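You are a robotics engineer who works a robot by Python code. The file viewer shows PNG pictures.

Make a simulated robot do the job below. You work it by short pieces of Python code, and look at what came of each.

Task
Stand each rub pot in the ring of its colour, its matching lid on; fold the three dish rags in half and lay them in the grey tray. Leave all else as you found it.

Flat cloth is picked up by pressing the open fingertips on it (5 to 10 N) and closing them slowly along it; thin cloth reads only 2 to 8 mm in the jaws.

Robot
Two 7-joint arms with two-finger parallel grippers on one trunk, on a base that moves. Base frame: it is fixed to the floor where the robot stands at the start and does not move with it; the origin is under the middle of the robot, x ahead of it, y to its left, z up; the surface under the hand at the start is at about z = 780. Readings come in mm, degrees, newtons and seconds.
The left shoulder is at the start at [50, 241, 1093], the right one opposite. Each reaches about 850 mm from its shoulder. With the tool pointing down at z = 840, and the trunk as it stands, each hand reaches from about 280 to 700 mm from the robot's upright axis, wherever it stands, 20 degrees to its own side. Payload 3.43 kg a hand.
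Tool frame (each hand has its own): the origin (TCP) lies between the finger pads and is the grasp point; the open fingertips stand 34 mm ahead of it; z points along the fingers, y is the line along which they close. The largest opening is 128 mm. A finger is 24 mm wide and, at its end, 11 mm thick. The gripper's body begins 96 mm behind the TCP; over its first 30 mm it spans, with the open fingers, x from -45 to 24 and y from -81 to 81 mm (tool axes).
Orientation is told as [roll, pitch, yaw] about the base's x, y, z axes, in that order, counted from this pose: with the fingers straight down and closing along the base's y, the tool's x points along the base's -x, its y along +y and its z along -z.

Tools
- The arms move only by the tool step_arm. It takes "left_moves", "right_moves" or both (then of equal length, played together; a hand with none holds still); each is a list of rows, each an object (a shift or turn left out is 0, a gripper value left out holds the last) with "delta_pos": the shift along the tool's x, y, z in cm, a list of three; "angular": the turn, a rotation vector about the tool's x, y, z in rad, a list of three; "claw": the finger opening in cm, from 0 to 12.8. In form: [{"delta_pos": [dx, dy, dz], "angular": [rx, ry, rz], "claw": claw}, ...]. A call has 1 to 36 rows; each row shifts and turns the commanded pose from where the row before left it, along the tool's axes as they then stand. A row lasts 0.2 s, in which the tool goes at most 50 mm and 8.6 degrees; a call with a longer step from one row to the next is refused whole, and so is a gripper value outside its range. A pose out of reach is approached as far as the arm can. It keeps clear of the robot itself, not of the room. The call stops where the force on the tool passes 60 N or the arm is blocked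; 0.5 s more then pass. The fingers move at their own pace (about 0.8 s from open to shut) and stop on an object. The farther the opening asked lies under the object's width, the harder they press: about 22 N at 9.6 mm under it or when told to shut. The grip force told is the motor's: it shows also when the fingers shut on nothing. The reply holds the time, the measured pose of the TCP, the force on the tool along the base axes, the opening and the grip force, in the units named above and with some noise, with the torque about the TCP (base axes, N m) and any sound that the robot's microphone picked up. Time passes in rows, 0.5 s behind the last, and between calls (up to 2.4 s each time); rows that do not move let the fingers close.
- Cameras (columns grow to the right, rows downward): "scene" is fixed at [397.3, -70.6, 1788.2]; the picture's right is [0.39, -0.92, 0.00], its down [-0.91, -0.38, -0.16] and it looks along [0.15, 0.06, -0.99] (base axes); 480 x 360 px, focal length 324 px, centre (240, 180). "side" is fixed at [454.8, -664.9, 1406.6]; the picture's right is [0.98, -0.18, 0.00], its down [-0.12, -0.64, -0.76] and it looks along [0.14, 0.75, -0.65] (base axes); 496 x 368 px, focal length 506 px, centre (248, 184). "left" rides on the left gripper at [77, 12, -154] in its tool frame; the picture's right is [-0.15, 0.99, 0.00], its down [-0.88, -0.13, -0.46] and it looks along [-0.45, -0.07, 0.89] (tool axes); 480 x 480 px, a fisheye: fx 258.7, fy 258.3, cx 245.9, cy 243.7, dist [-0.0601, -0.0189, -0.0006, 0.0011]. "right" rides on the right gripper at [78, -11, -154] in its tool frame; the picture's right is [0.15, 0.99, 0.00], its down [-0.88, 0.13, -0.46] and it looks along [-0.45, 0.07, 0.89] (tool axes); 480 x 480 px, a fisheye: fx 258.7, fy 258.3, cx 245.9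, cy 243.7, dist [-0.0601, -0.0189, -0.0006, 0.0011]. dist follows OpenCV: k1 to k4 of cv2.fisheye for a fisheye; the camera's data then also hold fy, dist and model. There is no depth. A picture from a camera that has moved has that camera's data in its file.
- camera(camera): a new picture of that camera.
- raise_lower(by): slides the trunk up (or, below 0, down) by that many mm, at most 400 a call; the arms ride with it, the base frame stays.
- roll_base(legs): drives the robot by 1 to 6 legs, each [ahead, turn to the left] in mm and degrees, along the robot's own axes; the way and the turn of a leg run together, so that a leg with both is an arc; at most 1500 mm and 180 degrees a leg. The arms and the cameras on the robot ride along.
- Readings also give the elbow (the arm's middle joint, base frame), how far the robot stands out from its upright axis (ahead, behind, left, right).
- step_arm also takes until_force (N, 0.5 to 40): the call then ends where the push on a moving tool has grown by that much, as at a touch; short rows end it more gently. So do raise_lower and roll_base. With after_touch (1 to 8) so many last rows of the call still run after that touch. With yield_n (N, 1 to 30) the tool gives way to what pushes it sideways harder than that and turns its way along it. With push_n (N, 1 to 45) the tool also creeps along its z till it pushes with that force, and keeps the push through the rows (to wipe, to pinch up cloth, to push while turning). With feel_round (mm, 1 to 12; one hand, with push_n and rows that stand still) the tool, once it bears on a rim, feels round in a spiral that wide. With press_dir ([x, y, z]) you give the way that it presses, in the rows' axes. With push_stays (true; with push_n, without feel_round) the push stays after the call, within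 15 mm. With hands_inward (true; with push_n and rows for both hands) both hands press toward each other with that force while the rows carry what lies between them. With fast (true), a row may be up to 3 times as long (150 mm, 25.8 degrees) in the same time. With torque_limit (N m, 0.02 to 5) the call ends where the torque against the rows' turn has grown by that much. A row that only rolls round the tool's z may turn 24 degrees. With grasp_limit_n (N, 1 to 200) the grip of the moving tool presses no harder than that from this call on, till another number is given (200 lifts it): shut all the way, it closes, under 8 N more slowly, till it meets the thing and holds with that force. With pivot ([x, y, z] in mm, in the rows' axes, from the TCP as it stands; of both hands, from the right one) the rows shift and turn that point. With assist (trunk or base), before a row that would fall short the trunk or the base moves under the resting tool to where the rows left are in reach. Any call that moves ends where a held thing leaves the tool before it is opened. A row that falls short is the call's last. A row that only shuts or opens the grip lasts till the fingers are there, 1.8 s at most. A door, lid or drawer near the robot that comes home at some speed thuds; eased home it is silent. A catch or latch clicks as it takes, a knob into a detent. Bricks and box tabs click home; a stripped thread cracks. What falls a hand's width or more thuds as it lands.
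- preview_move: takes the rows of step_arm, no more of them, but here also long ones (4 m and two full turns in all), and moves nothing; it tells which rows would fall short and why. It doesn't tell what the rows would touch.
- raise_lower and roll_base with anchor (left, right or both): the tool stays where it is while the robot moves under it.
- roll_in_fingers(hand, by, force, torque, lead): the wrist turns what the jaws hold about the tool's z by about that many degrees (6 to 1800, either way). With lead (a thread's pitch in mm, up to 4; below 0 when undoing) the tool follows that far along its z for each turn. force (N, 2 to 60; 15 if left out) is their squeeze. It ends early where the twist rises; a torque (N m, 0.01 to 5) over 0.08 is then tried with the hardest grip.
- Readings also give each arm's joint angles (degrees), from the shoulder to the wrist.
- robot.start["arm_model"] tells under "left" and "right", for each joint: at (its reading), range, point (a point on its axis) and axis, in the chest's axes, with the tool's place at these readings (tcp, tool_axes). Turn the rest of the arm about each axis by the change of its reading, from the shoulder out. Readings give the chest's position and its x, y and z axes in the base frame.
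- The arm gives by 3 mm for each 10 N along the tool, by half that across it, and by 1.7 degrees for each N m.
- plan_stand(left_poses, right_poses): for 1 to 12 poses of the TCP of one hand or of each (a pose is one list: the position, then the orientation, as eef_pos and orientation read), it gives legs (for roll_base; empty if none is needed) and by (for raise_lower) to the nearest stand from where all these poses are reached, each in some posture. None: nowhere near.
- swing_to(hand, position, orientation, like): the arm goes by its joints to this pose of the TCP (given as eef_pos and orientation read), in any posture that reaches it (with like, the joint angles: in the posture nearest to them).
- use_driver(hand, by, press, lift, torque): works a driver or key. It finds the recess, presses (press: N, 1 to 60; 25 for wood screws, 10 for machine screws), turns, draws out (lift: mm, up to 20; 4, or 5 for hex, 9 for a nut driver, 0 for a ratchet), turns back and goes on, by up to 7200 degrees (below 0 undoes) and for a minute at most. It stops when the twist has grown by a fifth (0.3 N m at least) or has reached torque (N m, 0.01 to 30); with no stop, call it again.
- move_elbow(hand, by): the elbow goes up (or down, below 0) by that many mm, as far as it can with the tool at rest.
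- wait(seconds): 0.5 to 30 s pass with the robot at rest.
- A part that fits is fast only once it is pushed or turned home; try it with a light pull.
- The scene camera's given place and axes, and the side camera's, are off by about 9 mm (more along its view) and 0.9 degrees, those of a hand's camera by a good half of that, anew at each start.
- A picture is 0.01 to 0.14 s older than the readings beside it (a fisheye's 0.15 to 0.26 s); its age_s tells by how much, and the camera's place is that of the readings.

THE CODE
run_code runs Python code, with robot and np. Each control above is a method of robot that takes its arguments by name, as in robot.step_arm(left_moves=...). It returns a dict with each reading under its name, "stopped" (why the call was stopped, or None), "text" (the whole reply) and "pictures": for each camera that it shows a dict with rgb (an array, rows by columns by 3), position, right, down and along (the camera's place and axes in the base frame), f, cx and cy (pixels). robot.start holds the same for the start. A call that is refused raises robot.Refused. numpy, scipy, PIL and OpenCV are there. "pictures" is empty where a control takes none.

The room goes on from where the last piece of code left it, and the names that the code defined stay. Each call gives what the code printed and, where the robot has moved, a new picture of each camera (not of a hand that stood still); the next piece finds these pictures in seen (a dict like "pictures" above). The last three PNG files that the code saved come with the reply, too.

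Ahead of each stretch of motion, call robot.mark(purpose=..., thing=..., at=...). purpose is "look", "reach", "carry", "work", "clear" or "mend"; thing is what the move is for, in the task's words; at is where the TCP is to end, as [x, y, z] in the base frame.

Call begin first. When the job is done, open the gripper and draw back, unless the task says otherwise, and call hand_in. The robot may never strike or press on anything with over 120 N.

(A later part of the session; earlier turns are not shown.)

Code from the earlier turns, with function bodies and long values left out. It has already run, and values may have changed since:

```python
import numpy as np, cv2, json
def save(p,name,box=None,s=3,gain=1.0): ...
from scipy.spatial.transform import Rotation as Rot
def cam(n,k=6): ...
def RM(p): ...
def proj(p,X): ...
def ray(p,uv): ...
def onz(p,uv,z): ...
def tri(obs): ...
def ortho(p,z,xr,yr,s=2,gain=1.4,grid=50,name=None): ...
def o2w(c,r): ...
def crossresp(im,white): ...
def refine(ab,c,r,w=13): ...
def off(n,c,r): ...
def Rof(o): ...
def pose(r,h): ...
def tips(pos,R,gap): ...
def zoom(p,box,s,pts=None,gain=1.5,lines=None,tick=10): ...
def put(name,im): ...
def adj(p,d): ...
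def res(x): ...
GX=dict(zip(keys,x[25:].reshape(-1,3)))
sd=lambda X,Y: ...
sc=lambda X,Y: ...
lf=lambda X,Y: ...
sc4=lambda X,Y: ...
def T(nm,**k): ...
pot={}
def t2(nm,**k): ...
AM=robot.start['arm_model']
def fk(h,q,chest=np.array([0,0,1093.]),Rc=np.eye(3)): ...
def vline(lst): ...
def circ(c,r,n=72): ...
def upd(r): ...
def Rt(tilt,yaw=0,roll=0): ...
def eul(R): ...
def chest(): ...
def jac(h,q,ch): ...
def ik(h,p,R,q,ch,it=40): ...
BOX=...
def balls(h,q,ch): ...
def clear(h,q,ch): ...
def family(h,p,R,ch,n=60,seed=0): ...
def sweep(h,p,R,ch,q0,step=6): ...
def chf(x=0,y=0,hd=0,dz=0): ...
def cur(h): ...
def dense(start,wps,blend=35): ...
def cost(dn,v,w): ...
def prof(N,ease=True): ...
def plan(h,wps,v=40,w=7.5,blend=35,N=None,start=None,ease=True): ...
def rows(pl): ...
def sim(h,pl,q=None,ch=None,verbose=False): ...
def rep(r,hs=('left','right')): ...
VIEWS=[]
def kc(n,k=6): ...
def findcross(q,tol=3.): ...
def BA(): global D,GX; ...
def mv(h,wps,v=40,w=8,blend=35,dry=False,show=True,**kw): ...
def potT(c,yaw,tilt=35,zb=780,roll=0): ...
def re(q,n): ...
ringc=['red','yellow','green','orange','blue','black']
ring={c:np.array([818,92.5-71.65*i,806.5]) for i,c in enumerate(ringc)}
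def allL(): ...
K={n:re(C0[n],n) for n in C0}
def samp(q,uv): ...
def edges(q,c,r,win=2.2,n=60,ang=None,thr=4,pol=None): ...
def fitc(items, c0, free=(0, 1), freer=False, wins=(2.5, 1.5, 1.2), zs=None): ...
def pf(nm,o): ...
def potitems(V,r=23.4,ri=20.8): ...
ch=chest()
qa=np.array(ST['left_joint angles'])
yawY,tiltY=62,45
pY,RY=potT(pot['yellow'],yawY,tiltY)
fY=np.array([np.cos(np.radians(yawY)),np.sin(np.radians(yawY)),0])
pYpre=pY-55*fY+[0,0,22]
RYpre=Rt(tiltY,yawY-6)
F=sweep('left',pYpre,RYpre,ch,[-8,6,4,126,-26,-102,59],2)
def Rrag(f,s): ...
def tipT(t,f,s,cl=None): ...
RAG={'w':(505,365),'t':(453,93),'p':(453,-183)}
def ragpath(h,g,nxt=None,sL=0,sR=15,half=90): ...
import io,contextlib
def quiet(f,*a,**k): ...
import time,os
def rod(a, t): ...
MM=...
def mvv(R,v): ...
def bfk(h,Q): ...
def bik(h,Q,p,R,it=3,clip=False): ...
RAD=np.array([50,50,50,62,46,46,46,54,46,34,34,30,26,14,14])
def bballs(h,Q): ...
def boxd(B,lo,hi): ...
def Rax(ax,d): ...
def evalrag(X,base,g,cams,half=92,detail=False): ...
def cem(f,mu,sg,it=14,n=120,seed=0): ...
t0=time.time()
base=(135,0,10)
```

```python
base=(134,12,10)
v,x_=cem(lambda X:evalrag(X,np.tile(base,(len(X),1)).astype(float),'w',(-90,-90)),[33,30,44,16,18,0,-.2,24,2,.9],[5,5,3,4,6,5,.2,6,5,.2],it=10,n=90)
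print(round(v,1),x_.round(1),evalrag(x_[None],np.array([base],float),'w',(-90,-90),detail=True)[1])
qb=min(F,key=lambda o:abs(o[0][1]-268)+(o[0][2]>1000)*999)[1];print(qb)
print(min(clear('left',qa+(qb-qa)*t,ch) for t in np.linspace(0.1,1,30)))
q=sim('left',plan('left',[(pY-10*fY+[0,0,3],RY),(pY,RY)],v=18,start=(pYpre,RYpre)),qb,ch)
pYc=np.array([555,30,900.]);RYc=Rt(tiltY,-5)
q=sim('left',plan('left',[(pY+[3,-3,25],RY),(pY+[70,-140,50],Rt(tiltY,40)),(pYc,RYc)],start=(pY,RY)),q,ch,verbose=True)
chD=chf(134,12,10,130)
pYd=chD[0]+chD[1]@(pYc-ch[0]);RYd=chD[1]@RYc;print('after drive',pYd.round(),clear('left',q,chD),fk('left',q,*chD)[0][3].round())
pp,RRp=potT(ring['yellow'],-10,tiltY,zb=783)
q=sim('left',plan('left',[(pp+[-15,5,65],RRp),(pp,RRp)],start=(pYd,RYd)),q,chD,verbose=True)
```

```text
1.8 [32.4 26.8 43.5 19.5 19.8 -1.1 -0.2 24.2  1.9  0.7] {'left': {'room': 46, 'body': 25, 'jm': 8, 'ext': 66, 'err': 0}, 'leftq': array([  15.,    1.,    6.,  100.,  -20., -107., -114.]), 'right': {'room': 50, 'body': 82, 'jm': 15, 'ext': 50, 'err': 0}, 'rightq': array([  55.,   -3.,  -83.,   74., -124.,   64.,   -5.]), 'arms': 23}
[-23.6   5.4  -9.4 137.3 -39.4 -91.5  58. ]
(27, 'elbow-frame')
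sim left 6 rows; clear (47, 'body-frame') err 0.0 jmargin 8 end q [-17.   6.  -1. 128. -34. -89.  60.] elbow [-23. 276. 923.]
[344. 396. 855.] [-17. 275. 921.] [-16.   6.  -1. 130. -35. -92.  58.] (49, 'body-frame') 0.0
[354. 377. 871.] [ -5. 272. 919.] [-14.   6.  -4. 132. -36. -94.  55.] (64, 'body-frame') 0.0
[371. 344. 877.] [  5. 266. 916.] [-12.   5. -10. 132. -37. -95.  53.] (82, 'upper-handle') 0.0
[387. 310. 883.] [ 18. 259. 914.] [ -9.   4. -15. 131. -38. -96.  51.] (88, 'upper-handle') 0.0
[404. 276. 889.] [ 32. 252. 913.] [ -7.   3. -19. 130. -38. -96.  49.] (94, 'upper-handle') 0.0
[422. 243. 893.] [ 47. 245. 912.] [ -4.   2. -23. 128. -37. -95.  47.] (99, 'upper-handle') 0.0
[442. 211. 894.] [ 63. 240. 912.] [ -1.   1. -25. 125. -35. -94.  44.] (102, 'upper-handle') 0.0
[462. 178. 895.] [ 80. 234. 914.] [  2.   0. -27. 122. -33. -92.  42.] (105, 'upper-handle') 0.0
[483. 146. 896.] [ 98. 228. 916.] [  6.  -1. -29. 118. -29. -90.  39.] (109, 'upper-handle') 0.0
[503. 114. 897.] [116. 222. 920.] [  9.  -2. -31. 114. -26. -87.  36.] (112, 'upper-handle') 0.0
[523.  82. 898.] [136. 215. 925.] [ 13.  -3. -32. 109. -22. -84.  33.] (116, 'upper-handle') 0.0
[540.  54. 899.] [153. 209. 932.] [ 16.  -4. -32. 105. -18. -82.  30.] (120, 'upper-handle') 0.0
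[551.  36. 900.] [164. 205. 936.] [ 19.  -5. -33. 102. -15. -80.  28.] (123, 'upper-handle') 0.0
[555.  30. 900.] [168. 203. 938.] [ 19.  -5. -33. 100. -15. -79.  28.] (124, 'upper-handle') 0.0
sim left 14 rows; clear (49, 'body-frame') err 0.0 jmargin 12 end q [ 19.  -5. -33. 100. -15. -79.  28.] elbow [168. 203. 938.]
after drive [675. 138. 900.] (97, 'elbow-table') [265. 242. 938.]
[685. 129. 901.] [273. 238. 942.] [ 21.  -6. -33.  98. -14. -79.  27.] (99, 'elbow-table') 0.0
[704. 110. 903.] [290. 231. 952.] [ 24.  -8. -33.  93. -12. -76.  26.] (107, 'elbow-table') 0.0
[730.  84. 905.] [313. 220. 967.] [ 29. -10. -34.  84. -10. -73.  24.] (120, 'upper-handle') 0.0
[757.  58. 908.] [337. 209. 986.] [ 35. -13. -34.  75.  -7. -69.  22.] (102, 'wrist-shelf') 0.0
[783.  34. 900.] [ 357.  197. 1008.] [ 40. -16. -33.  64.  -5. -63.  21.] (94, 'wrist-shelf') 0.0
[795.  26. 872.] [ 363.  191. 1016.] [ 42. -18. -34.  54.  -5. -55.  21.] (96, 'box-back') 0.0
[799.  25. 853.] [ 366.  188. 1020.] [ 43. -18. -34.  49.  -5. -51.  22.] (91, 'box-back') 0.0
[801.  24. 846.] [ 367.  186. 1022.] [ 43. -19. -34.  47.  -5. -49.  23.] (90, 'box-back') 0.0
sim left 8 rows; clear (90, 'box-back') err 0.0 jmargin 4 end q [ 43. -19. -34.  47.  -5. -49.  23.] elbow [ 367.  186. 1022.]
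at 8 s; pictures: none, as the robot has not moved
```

```python
qb=min(F,key=lambda o:abs(o[0][1]-274)+(o[0][2]>1000)*999)[1]
robot.mark(purpose='reach',thing='yellow rub pot',at=list(pY))
r=rep(robot.swing_to(hand='left',position=[float(v) for v in pYpre],orientation=[float(v) for v in eul(RYpre)],like=[float(v) for v in qb]))
print(pYpre,eul(RYpre),qb)
```

```text
t 13.0 stopped None chest [0.1, -0.0, 1222.5]
  left [316.3, 350.9, 864.4] [0.0, -45.0, 55.9] F [-3.0, 0.9, -0.7] gap 127.8 0.0 q [-23.8, 4.5, -8.9, 137.4, -39.7, -90.8, 57.1] el [-57.0, 262.0, 931.0] (68, 'body-handle')
  right [580.0, -265.8, 893.9] [0.2, 33.1, -179.9] F [-1.8, -1.1, -0.9] gap 71.7 0.1 q [66.3, 52.0, -82.5, 100.1, -134.2, 61.1, 57.5] el [240.0, -473.0, 1142.0] (80, 'cam-shelfR')
[316.22855158 350.63879916 864.52691193] [ -0. -45.  56.] [-23.3   6.7  -9.9 137.3 -38.9 -92.3  59. ]
at 13 s; pictures: scene, left, side
```

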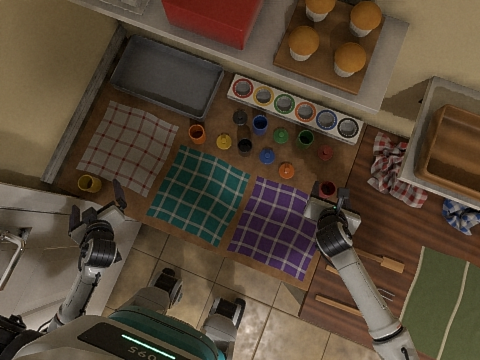

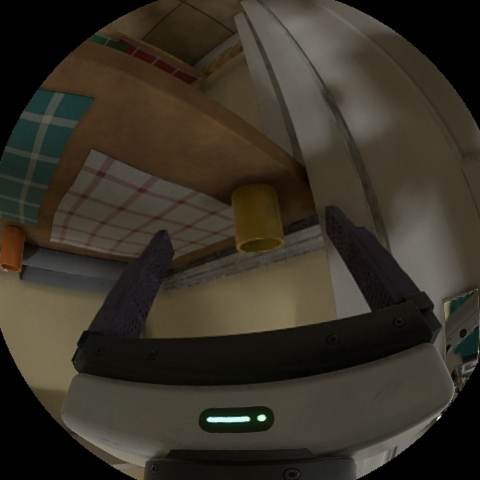

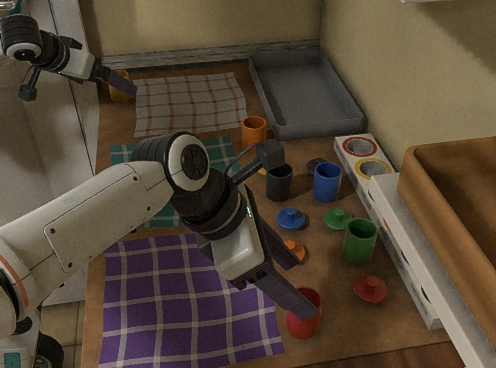

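```python
qL=kc('left',8);K3={n:kc(n,8) for n in('scene','side')}
c=pot['yellow'];L=[circ([c[0],c[1],838.5],23.4),circ([c[0],c[1],780],23.4)]
put('a.png',zoom(qL,(150,150,350,290),7,gain=2.2,lines=L,pts=tips(*cur('left'),127.8)))
put('b.png',zoom(qL,(60,0,330,160),5,gain=2.5,tick=20))
print('crate at floor',onz(qL,[(130,35),(160,48),(195,68)],0).round(),onz(qL,[(130,38),(160,52),(195,72)],250).round())
put('c.png',np.vstack([ortho(K3['scene'],781,(300,880),(-340,560),1.6,gain=1.5)]))
```

```text
crate at floor [[637. 235.   0.]
 [635. 384.   0.]
 [636. 567.   0.]] [[530. 238. 250.]
 [531. 349. 250.]
 [532. 483. 250.]]
at 13 s; pictures: a.png, b.png, c.png
```

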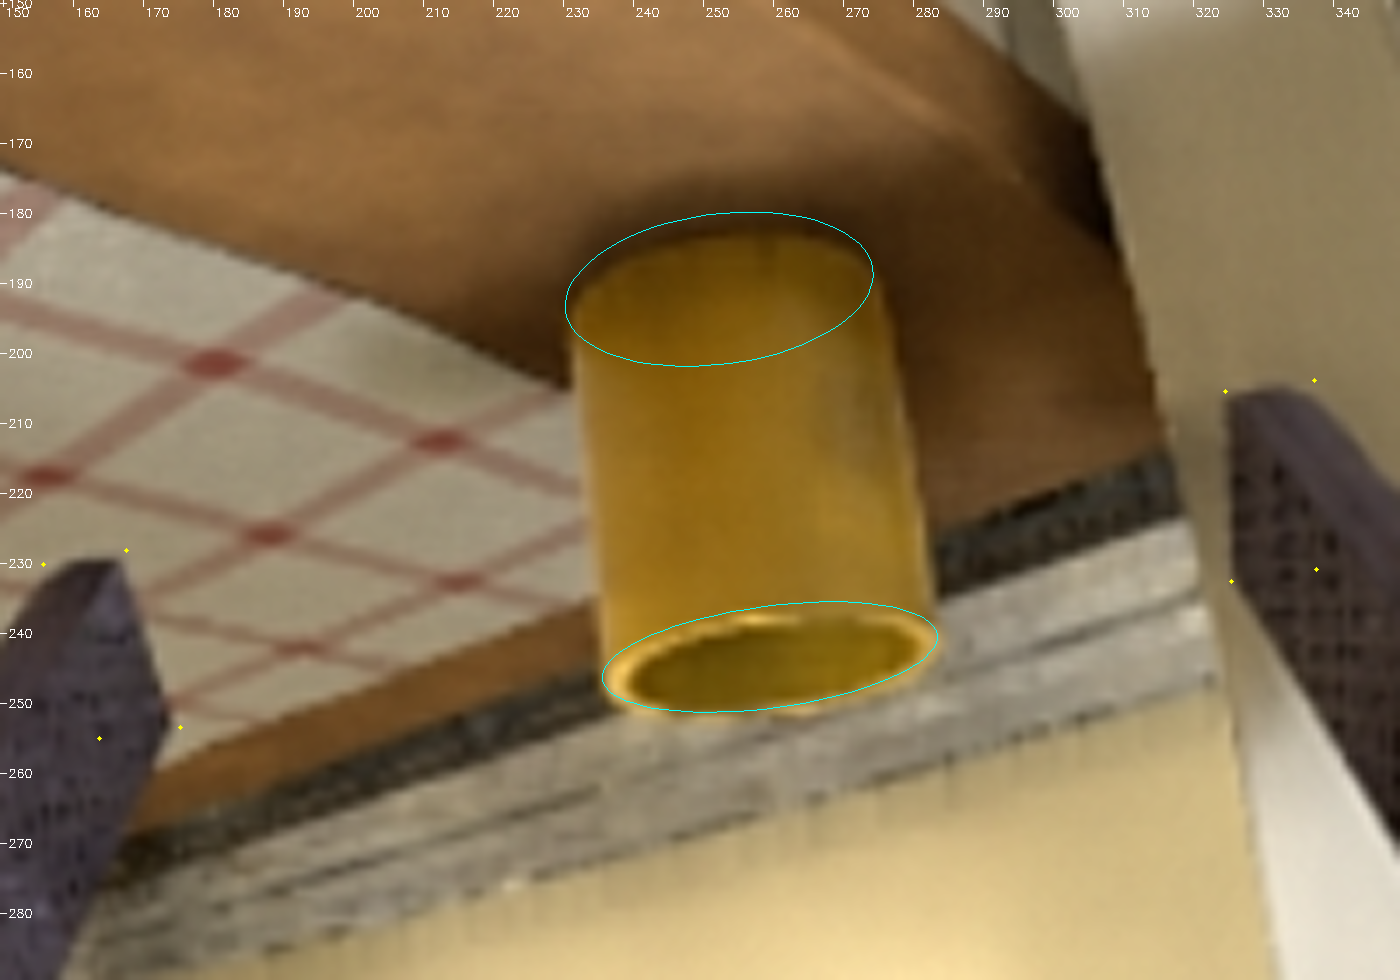

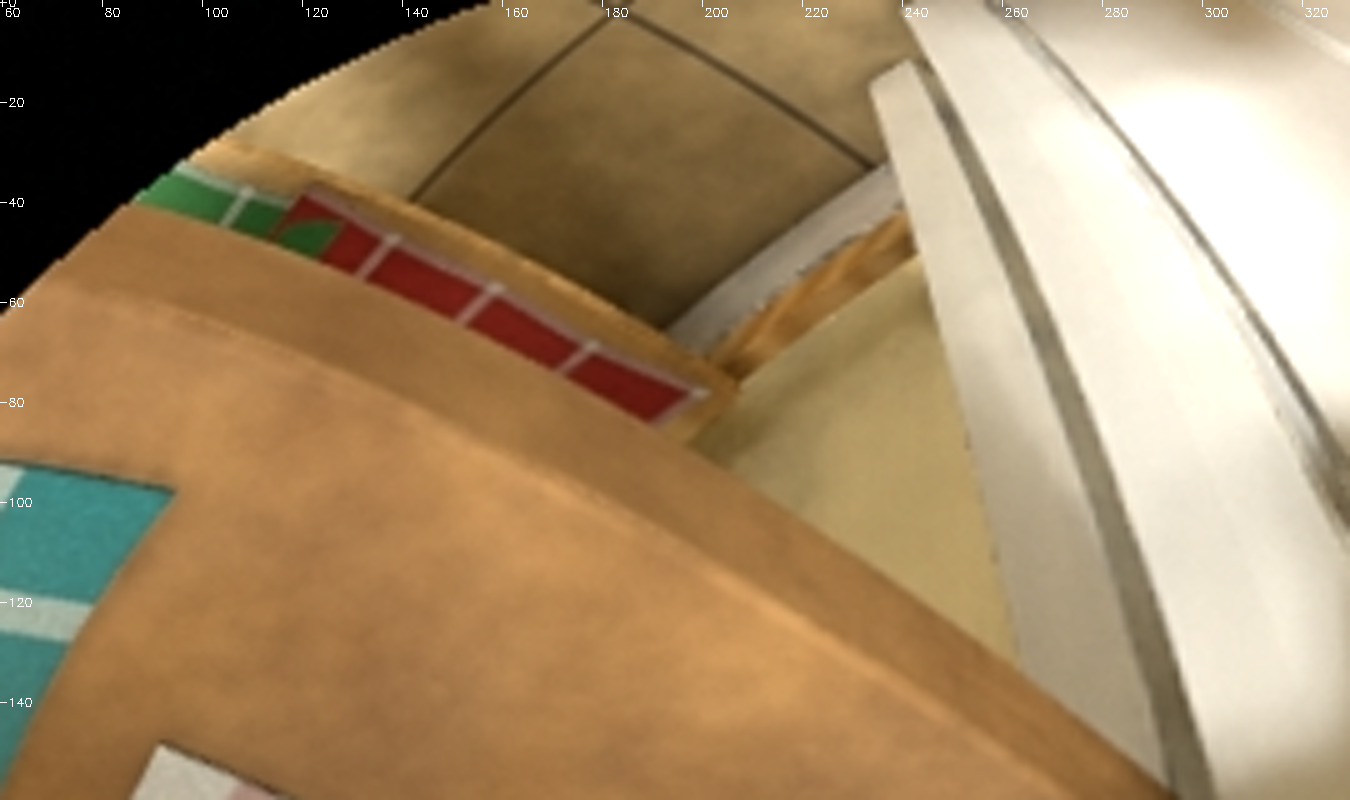

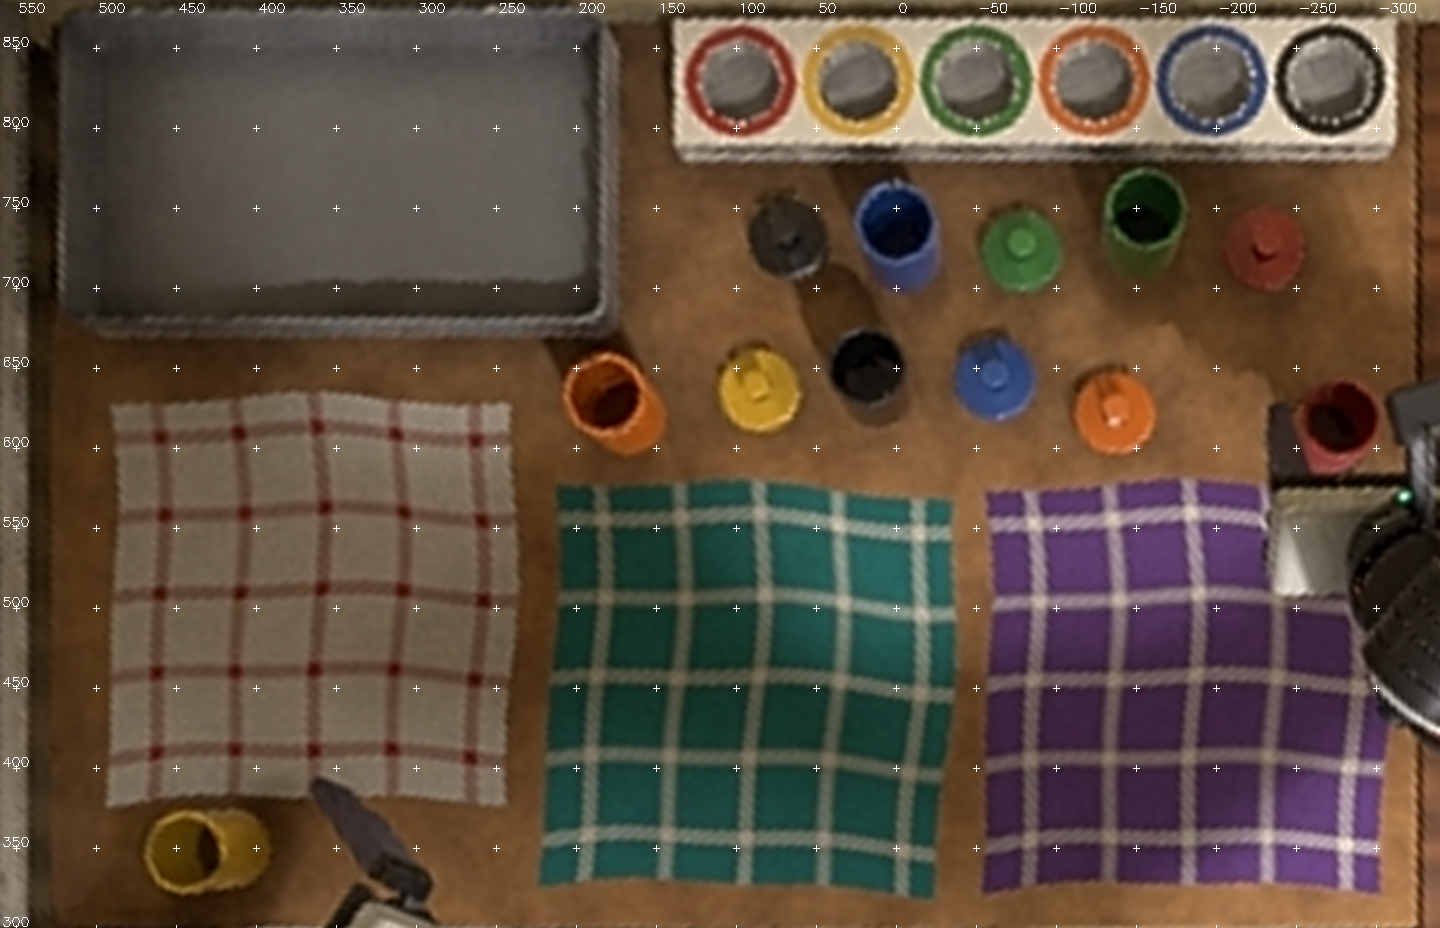

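```python
print('frame edge',vline([('scene',(10,184)),('scene',(80,199))])[0] if 0 else '')
def vl2(lst):
    A=[];b=[]
    for q,uv in lst:
        d=ray(q,uv)[0][:2];d/=np.linalg.norm(d);nn=np.array([-d[1],d[0]]);A.append(nn);b.append(nn@q['position'][:2])
    return np.linalg.lstsq(np.array(A),np.array(b),rcond=None)[0].round()
print('frame edge',vl2([(K['scene'],(10,184)),(K['scene'],(80,199)),(qL,(305,170)),(qL,(326,270))]))
Z={'delta_pos':[0,0,0],'angular':[0,0,0]}
def still(n=1,cl=None): return [dict(Z,**({} if cl is None else {'claw':cl/10})) for _ in range(n)]
def mv2(wl,wr,v=40,w=8,blend=35,tail=None,dry=False,**kw):
    N=max(len(plan('left',wl,v,w,blend)[1]),len(plan('right',wr,v,w,blend)[1]))
    pl,pr_=plan('left',wl,v,w,blend,N=N),plan('right',wr,v,w,blend,N=N)
    if dry: return sim('left',pl),sim('right',pr_)
    tail=tail or([],[]);r=robot.step_arm(left_moves=rows(pl)+tail[0],right_moves=rows(pr_)+tail[1],**kw);rep(r)
    for h,w_ in(('left',wl),('right',wr)):print('  aim',h,np.round(w_[-1][0],1),'err',(np.array(r[h+'_eef_pos'])-w_[-1][0]).round(1))
    return r
pot['red']=np.array([605.8,-266.5,838.]);pot['yellow']=np.array([350.6,414.6,838.])
pY,RY=potT(pot['yellow'],yawY,tiltY);pR,RR_=potT(pot['red'],0,33,roll=180)
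wl=[(pY-14*fY+[0,0,4],RY,72),(pY,RY)];wr=[(pR+[-3,0,14],RR_,72),(pR,RR_)]
mv2(wl,wr,v=14,dry=True)
robot.mark(purpose='reach',thing='yellow rub pot and red rub pot',at=list(pY))
r=mv2(wl,wr,v=14,tail=(still(1)+still(2,38),still(1)+still(2,38)))
```

```text
frame edge 
frame edge [295. 434.]
sim left 7 rows; clear (47, 'body-frame') err 0.0 jmargin 7 end q [-17.   6.  -1. 128. -35. -89.  59.] elbow [-23. 271. 922.]
sim right 7 rows; clear (79, 'cam-shelfR') err 0.0 jmargin 27 end q [  63.   48.  -84.   91. -137.   55.   57.] elbow [ 249. -458. 1122.]
t 15.8 stopped None chest [0.0, -0.0, 1222.5]
  left [342.1, 399.0, 842.2] [0.1, -45.0, 62.0] F [-3.9, 1.0, -0.6] gap 47.3 20.2 q [-17.4, 4.9, -0.4, 128.2, -35.2, -88.7, 58.5] el [-23.0, 268.0, 922.0] (48, 'body-frame')
  right [595.1, -267.2, 844.9] [-0.3, 32.9, 179.8] F [-1.4, -1.2, -0.3] gap 47.3 20.9 q [62.0, 48.0, -83.4, 91.4, -136.8, 54.8, 56.5] el [247.0, -458.0, 1120.0] (87, 'cam-shelfR')
  NOTE ["left joints allow a turn about the tool's z of: [300.0, -20.0]", "right joints allow a turn about the tool's z of: [150.0, -260.0]"]
  aim left [342.4 399.1 842.5] err [-0.3 -0.1 -0.3]
  aim right [ 595.3 -266.5  845.1] err [-0.2 -0.7 -0.2]
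at 16 s; pictures: scene, right, left, side
```

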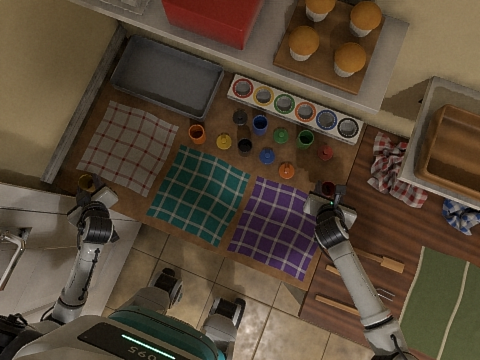

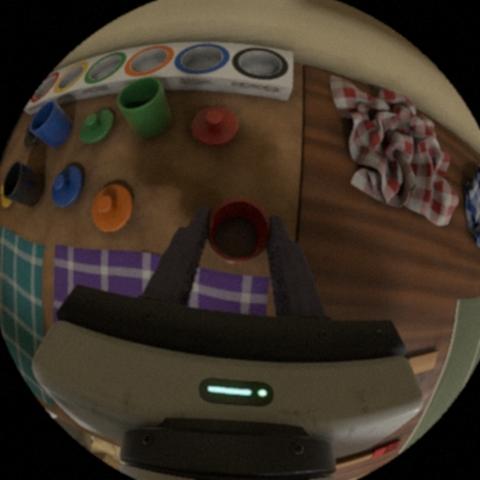

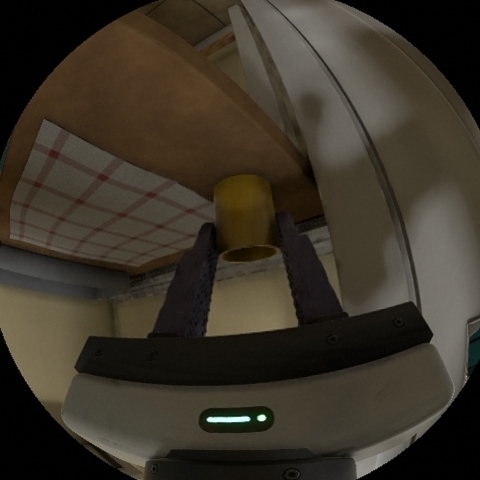

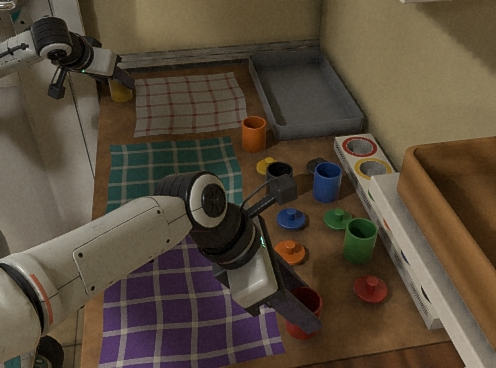

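```python
qR=kc('right',8);qL=kc('left',8);K4={n:kc(n,6) for n in('scene','side')}
def meanpose(h):
    # tool pose implied by the averaged hand camera pose is less noisy, but keep simple
    return cur(h)
for n,q in(('right',qR),('left',qL)):
    ob=findcross(q,5.);print(n,len(ob),np.mean([proj(q,GX[k])[0]-u for k,u in ob.items()],0) if ob else None)
    VIEWS.append(dict(n=n,p=q['raw'],ob=ob,fix=[],base=0))
BA();qR=re(qR,'right');qL=re(qL,'left');K4={n:re(K4[n],n) for n in K4}
cR=pf('red inner',fitc([(qR,0,21,None,(1,.3,.3))],pot['red'],freer=True))
cY=pf('yellow',fitc([(qL,0,23.6,(0,70),(-1,-1,2))],pot['yellow']))
def cyl(c,h=58,r=23.7): return [circ(c,r),circ(np.array(c)-[0,0,h],r)]
put('a.png',zoom(qR,(180,180,300,280),10,gain=2.4,lines=cyl(cR)+[circ(cR,21)],pts=tips(*cur('right'),47.3)))
put('b.png',zoom(qL,(185,165,305,275),10,gain=2.6,lines=cyl(pot['yellow']),pts=tips(*cur('left'),47.3)))
```

```text
right 6 [-0.52142844  0.75175262]
left 19 [-2.47735584 -0.76843398]
BA cost 139 1151 z 780.5 shift [ 0.14  1.12 -0.24]
  scene [  6.3   4.3 -15.6] [-0.25 -0.35  0.91]
  side [3.3 3.6 4.9] [-0.14 -0.23 -0.15]
  left [ 0.1 -7.  -4.1] [-0.44 -0.01  0.54]
  right [ 6.5 -1.3 -9. ] [-0.38  0.    0.06]
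  view err [[0.1, 0.2, -0.5], [-0.3, -0.1, -0.2], [0.0, 0.0, 0.0], [-0.0, 0.0, 0.0], [0.0, 0.1, 0.2], [0.1, 0.4, 1.1], [0.1, 0.0, 0.0], [-0.4, 0.1, 0.1], [-0.1, -0.9, 0.1]]
red inner [ 606.  -267.1  838. ] dr 1.36 n 38 med 0.11
yellow [356.6 424.7 838. ] dr 0 n 20 med 0.19
at 16 s; pictures: a.png, b.png
```

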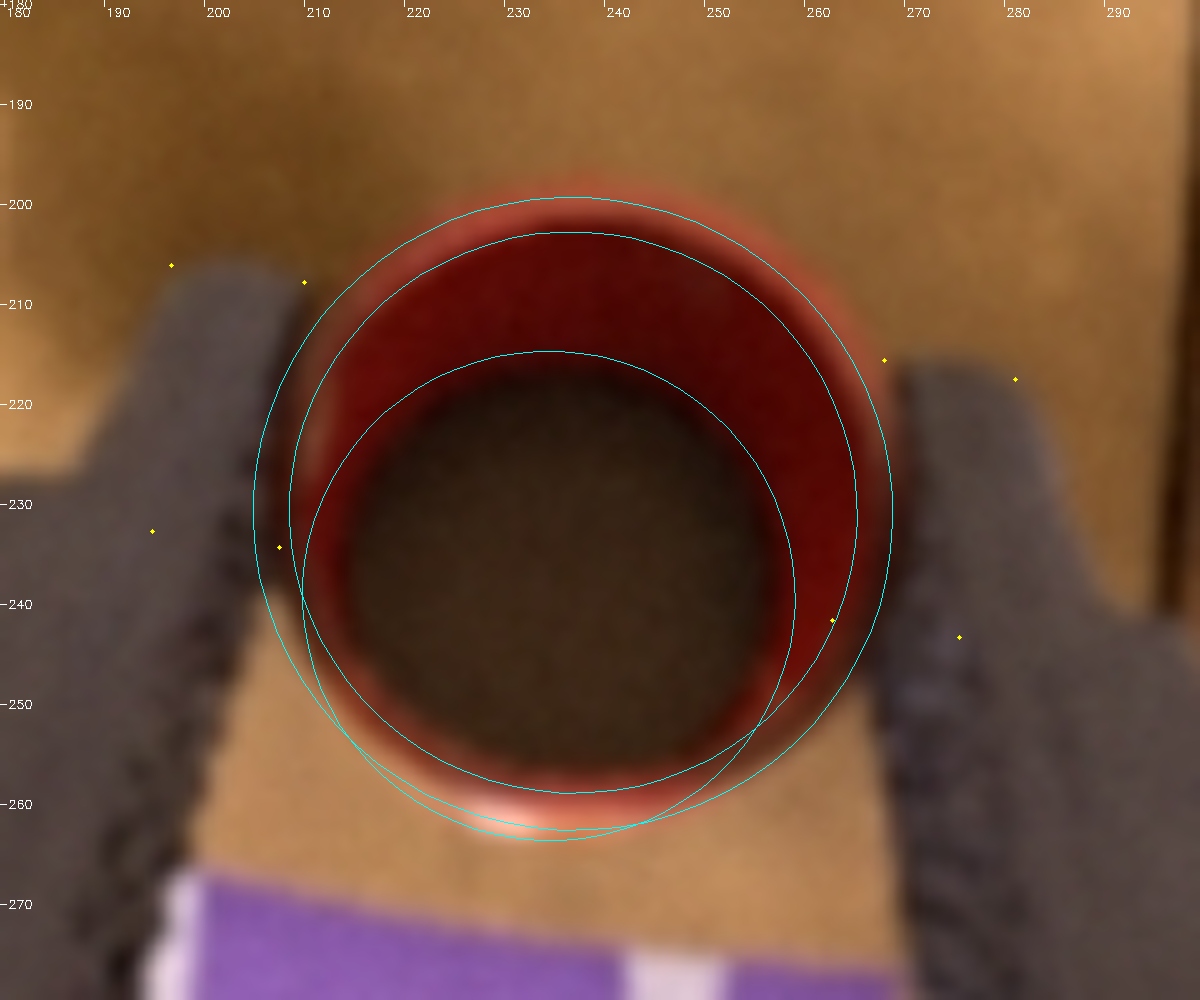

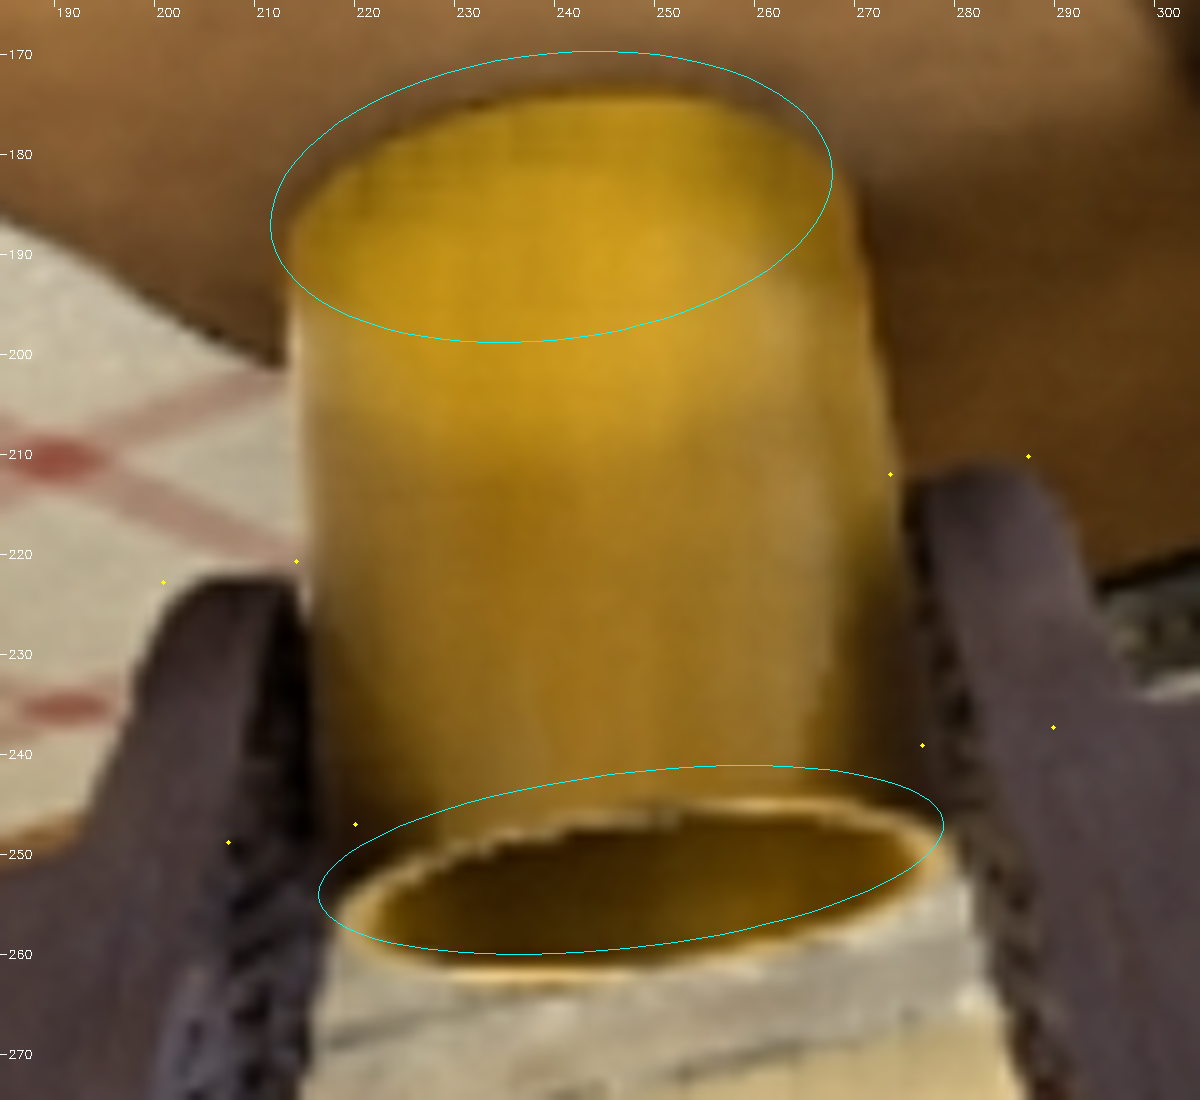

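```python
for c in pot: pot[c][2]=840.
cR=pf('red inner',fitc([(qR,0,22,(0,100),(1,.3,.3))],np.r_[cR[:2],840],freer=True))
def inhand(h,c): p,R=cur(h);return R.T@(np.array(c)-p),R.T@np.array([0,0,1.])
HOLD={'left':inhand('left',pot['yellow']),'right':inhand('right',[606,-267.1,840])};print(HOLD)
pY,RY=cur('left');pR,RR_=cur('right')
wl=[(pY+[3,-3,28],RY),(pY+[70,-130,62],Rt(tiltY,42)),(np.array([555,70,918.]),Rt(tiltY,-5))]
wr=[(pR+[0,0,50],RR_),(np.array([610,-205,921.]),Rt(33,10,180))]
mv2(wl,wr,v=32,dry=True)
robot.mark(purpose='carry',thing='yellow rub pot and red rub pot',at=[555,70,918])
r=mv2(wl,wr,v=32)
```

```text
red inner [ 606.9 -268.   840. ] dr -1.32 n 27 med 0.11
{'left': (array([-11.00575694,  -0.20593673,  14.11668885]), array([-0.70710678,  0.00123413, -0.7071057 ])), 'right': (array([ 6.48995288, -0.08550525, 10.03509843]), array([ 0.54317445, -0.00439622, -0.83960836]))}
sim left 16 rows; clear (49, 'body-frame') err 0.0 jmargin 12 end q [ 19.  -2. -28. 106. -11. -82.  22.] elbow [166. 220. 935.]
sim right 16 rows; clear (74, 'cam-shelfR') err 0.1 jmargin 27 end q [  70.   44.  -82.   94. -128.   61.   46.] elbow [ 274. -442. 1146.]
t 19.5 stopped None chest [0.1, -0.1, 1223.3]
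  left [554.9, 69.7, 919.1] [0.1, -45.0, -5.2] F [-1.4, 0.2, -1.6] gap 47.3 20.2 q [18.7, -2.2, -28.1, 106.4, -10.6, -82.4, 22.2] el [166.0, 220.0, 936.0] (115, 'upper-handle')
  right [609.9, -204.4, 920.4] [-0.2, 33.0, -170.3] F [0.0, -1.2, 0.3] gap 47.3 20.6 q [70.8, 43.9, -82.2, 93.8, -127.5, 60.9, 46.9] el [275.0, -442.0, 1148.0] (81, 'body-shelfR')
  NOTE ["left joints allow a turn about the tool's z of: [300.0, -10.0]", "right joints allow a turn about the tool's z of: [160.0, -240.0]"]
  aim left [555.  70. 918.] err [-0.1 -0.3  1.1]
  aim right [ 610. -205.  921.] err [-0.1  0.6 -0.6]
at 19 s; pictures: scene, right, left, side
```

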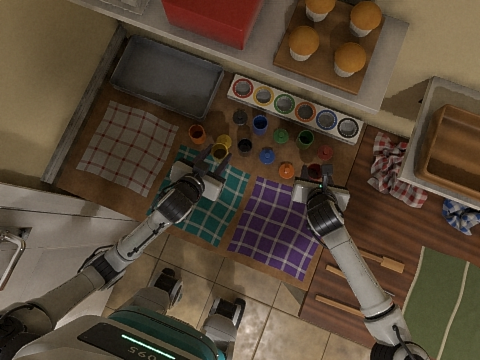

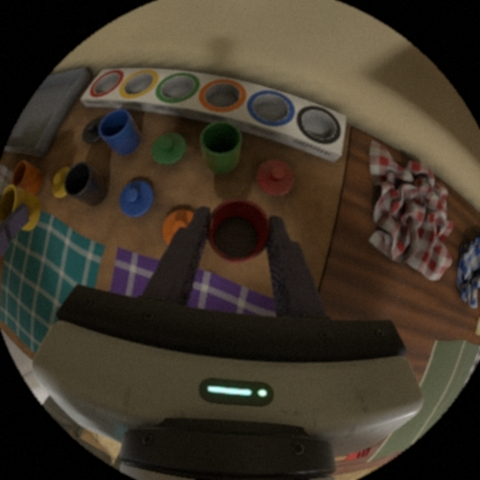

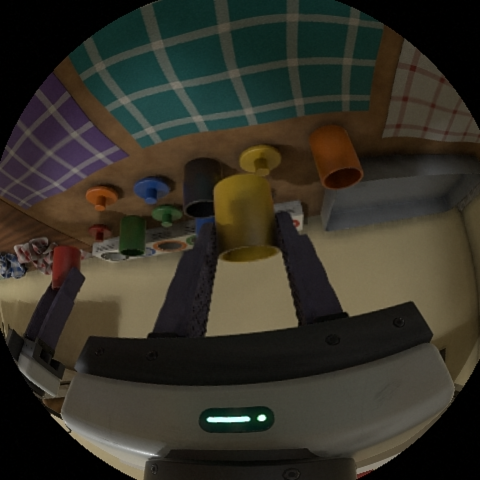

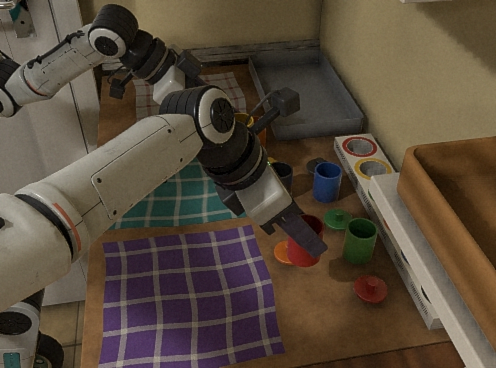

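```python
robot.mark(purpose='carry',thing='yellow rub pot',at=[668,177,919])
r=rep(robot.roll_base(legs=[[135,10]],anchor='right'));print(r['robot x, y, heading'],r['chest axes'],r['stands out'])
```

```text
t 23.0 stopped None chest [134.1, 11.5, 1223.1]
  left [668.9, 177.0, 919.2] [0.1, -44.8, 5.3] F [-2.9, 0.6, -2.0] gap 47.3 20.3 q [18.9, -2.5, -27.9, 106.2, -10.9, -82.8, 22.4] el [260.0, 255.0, 936.0] (91, 'upper-handle')
  right [610.0, -204.7, 921.1] [0.0, 32.7, -169.7] F [-0.9, -0.1, -0.6] gap 47.3 20.7 q [61.7, 75.9, -83.3, 133.1, -140.1, 64.5, 68.0] el [359.0, -494.0, 1180.0] (79, 'body-shelfR')
[133.7, 11.8, 10.0] [[0.9849, 0.1731, -0.0003], [-0.1731, 0.9849, 0.0], [0.0003, 0.0, 1.0]] [590.0, 280.0, 300.0, 600.0]
at 23 s; pictures: scene, left, side
```

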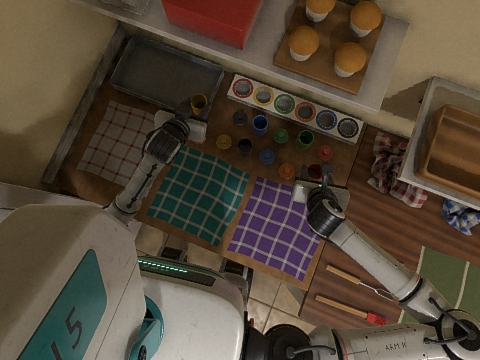

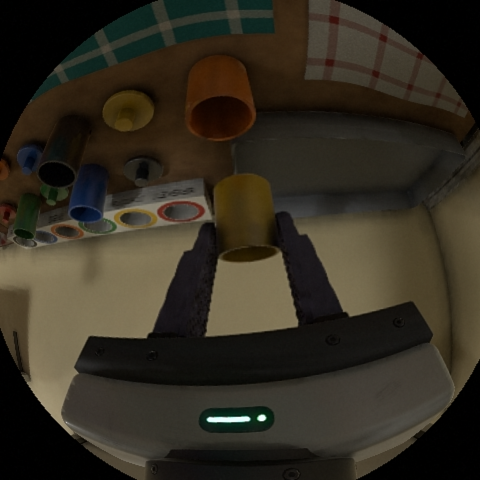

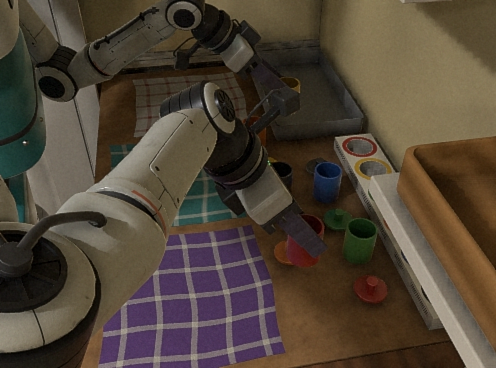

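```python
r=rep(robot.wait(seconds=0.5))
qR=kc('right',8);qL=kc('left',8);K5={n:kc(n,8) for n in('scene','side')}
for n,q in(('right',qR),('left',qL)):
    ob=findcross(q,6.);e=np.array([onz(q,u,GX[k][2])[0]-GX[k] for k,u in ob.items()]);print(n,len(ob),e.mean(0).round(1) if ob else None,e.std(0).round(1) if ob else None)
    VIEWS.append(dict(n=n,p=q['raw'],ob=ob,fix=[],base=1))
for c in ringc:
    pf(c+' R',fitc([(qR,0,33.6,None,(1,1,1))],ring[c]));pf(c+' S',fitc([(K5['scene'],0,33.6,None,(1,1,1))],ring[c]))
def held(h): p,R=cur(h);return p+R@HOLD[h][0]
print(held('left'),held('right'))
put('a.png',zoom(qR,(0,40,370,290),4,gain=1.8,lines=allL(),tick=20))
put('b.png',np.hstack([zoom(K5['scene'],(180,80,225,125),14,lines=cyl(held('left'),60,24)),zoom(K5['side'],(265,60,310,105),14,lines=cyl(held('left'),60,24))]))
put('c.png',zoom(qL,(0,20,320,280),4,gain=2.2,lines=allL()+cyl(held('left'),60,24),tick=20))
```

```text
t 23.5 stopped None chest [134.0, 11.5, 1223.1]
  left [668.9, 177.1, 919.3] [0.1, -44.8, 5.3] F [-2.9, 0.7, -1.9] gap 47.3 20.7 q [18.9, -2.5, -27.9, 106.2, -10.9, -82.8, 22.4] el [261.0, 255.0, 936.0] (91, 'upper-handle')
  right [610.2, -204.7, 921.4] [0.0, 32.8, -169.7] F [-0.8, 0.0, -0.5] gap 47.3 21.1 q [61.7, 75.9, -83.3, 133.1, -140.1, 64.5, 68.0] el [359.0, -494.0, 1180.0] (79, 'body-shelfR')
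right 17 [-0.  -0.6  0. ] [0.4 0.6 0. ]
left 2 [0.3 1.5 0. ] [0.2 0.  0. ]
red R [819.5  92.6 806. ] dr 0 n 62 med 0.11
red S [820.6  94.3 806. ] dr 0 n 62 med 0.08
yellow R [819.4  20.6 806. ] dr 0 n 62 med 0.1
yellow S [820.6  22.1 806. ] dr 0 n 62 med 0.2
green R [819.5 -51.1 806. ] dr 0 n 62 med 0.1
green S [820.8 -50.2 806. ] dr 0 n 62 med 0.15
orange R [ 819.6 -122.9  806. ] dr 0 n 62 med 0.1
orange S [ 820.8 -122.5  806. ] dr 0 n 62 med 0.1
blue R [ 819.8 -194.7  806. ] dr 0 n 62 med 0.09
blue S [ 820.8 -194.5  806. ] dr 0 n 62 med 0.1
black R [ 819.9 -266.7  806. ] dr 0 n 62 med 0.09
black S [ 821.  -266.8  806. ] dr 0 n 62 med 0.1
[686.59753442 178.55967404 917.03800376] [ 620.90053091 -202.66847822  916.48049216]
at 24 s; pictures: scene, side, a.png, b.png, c.png
```

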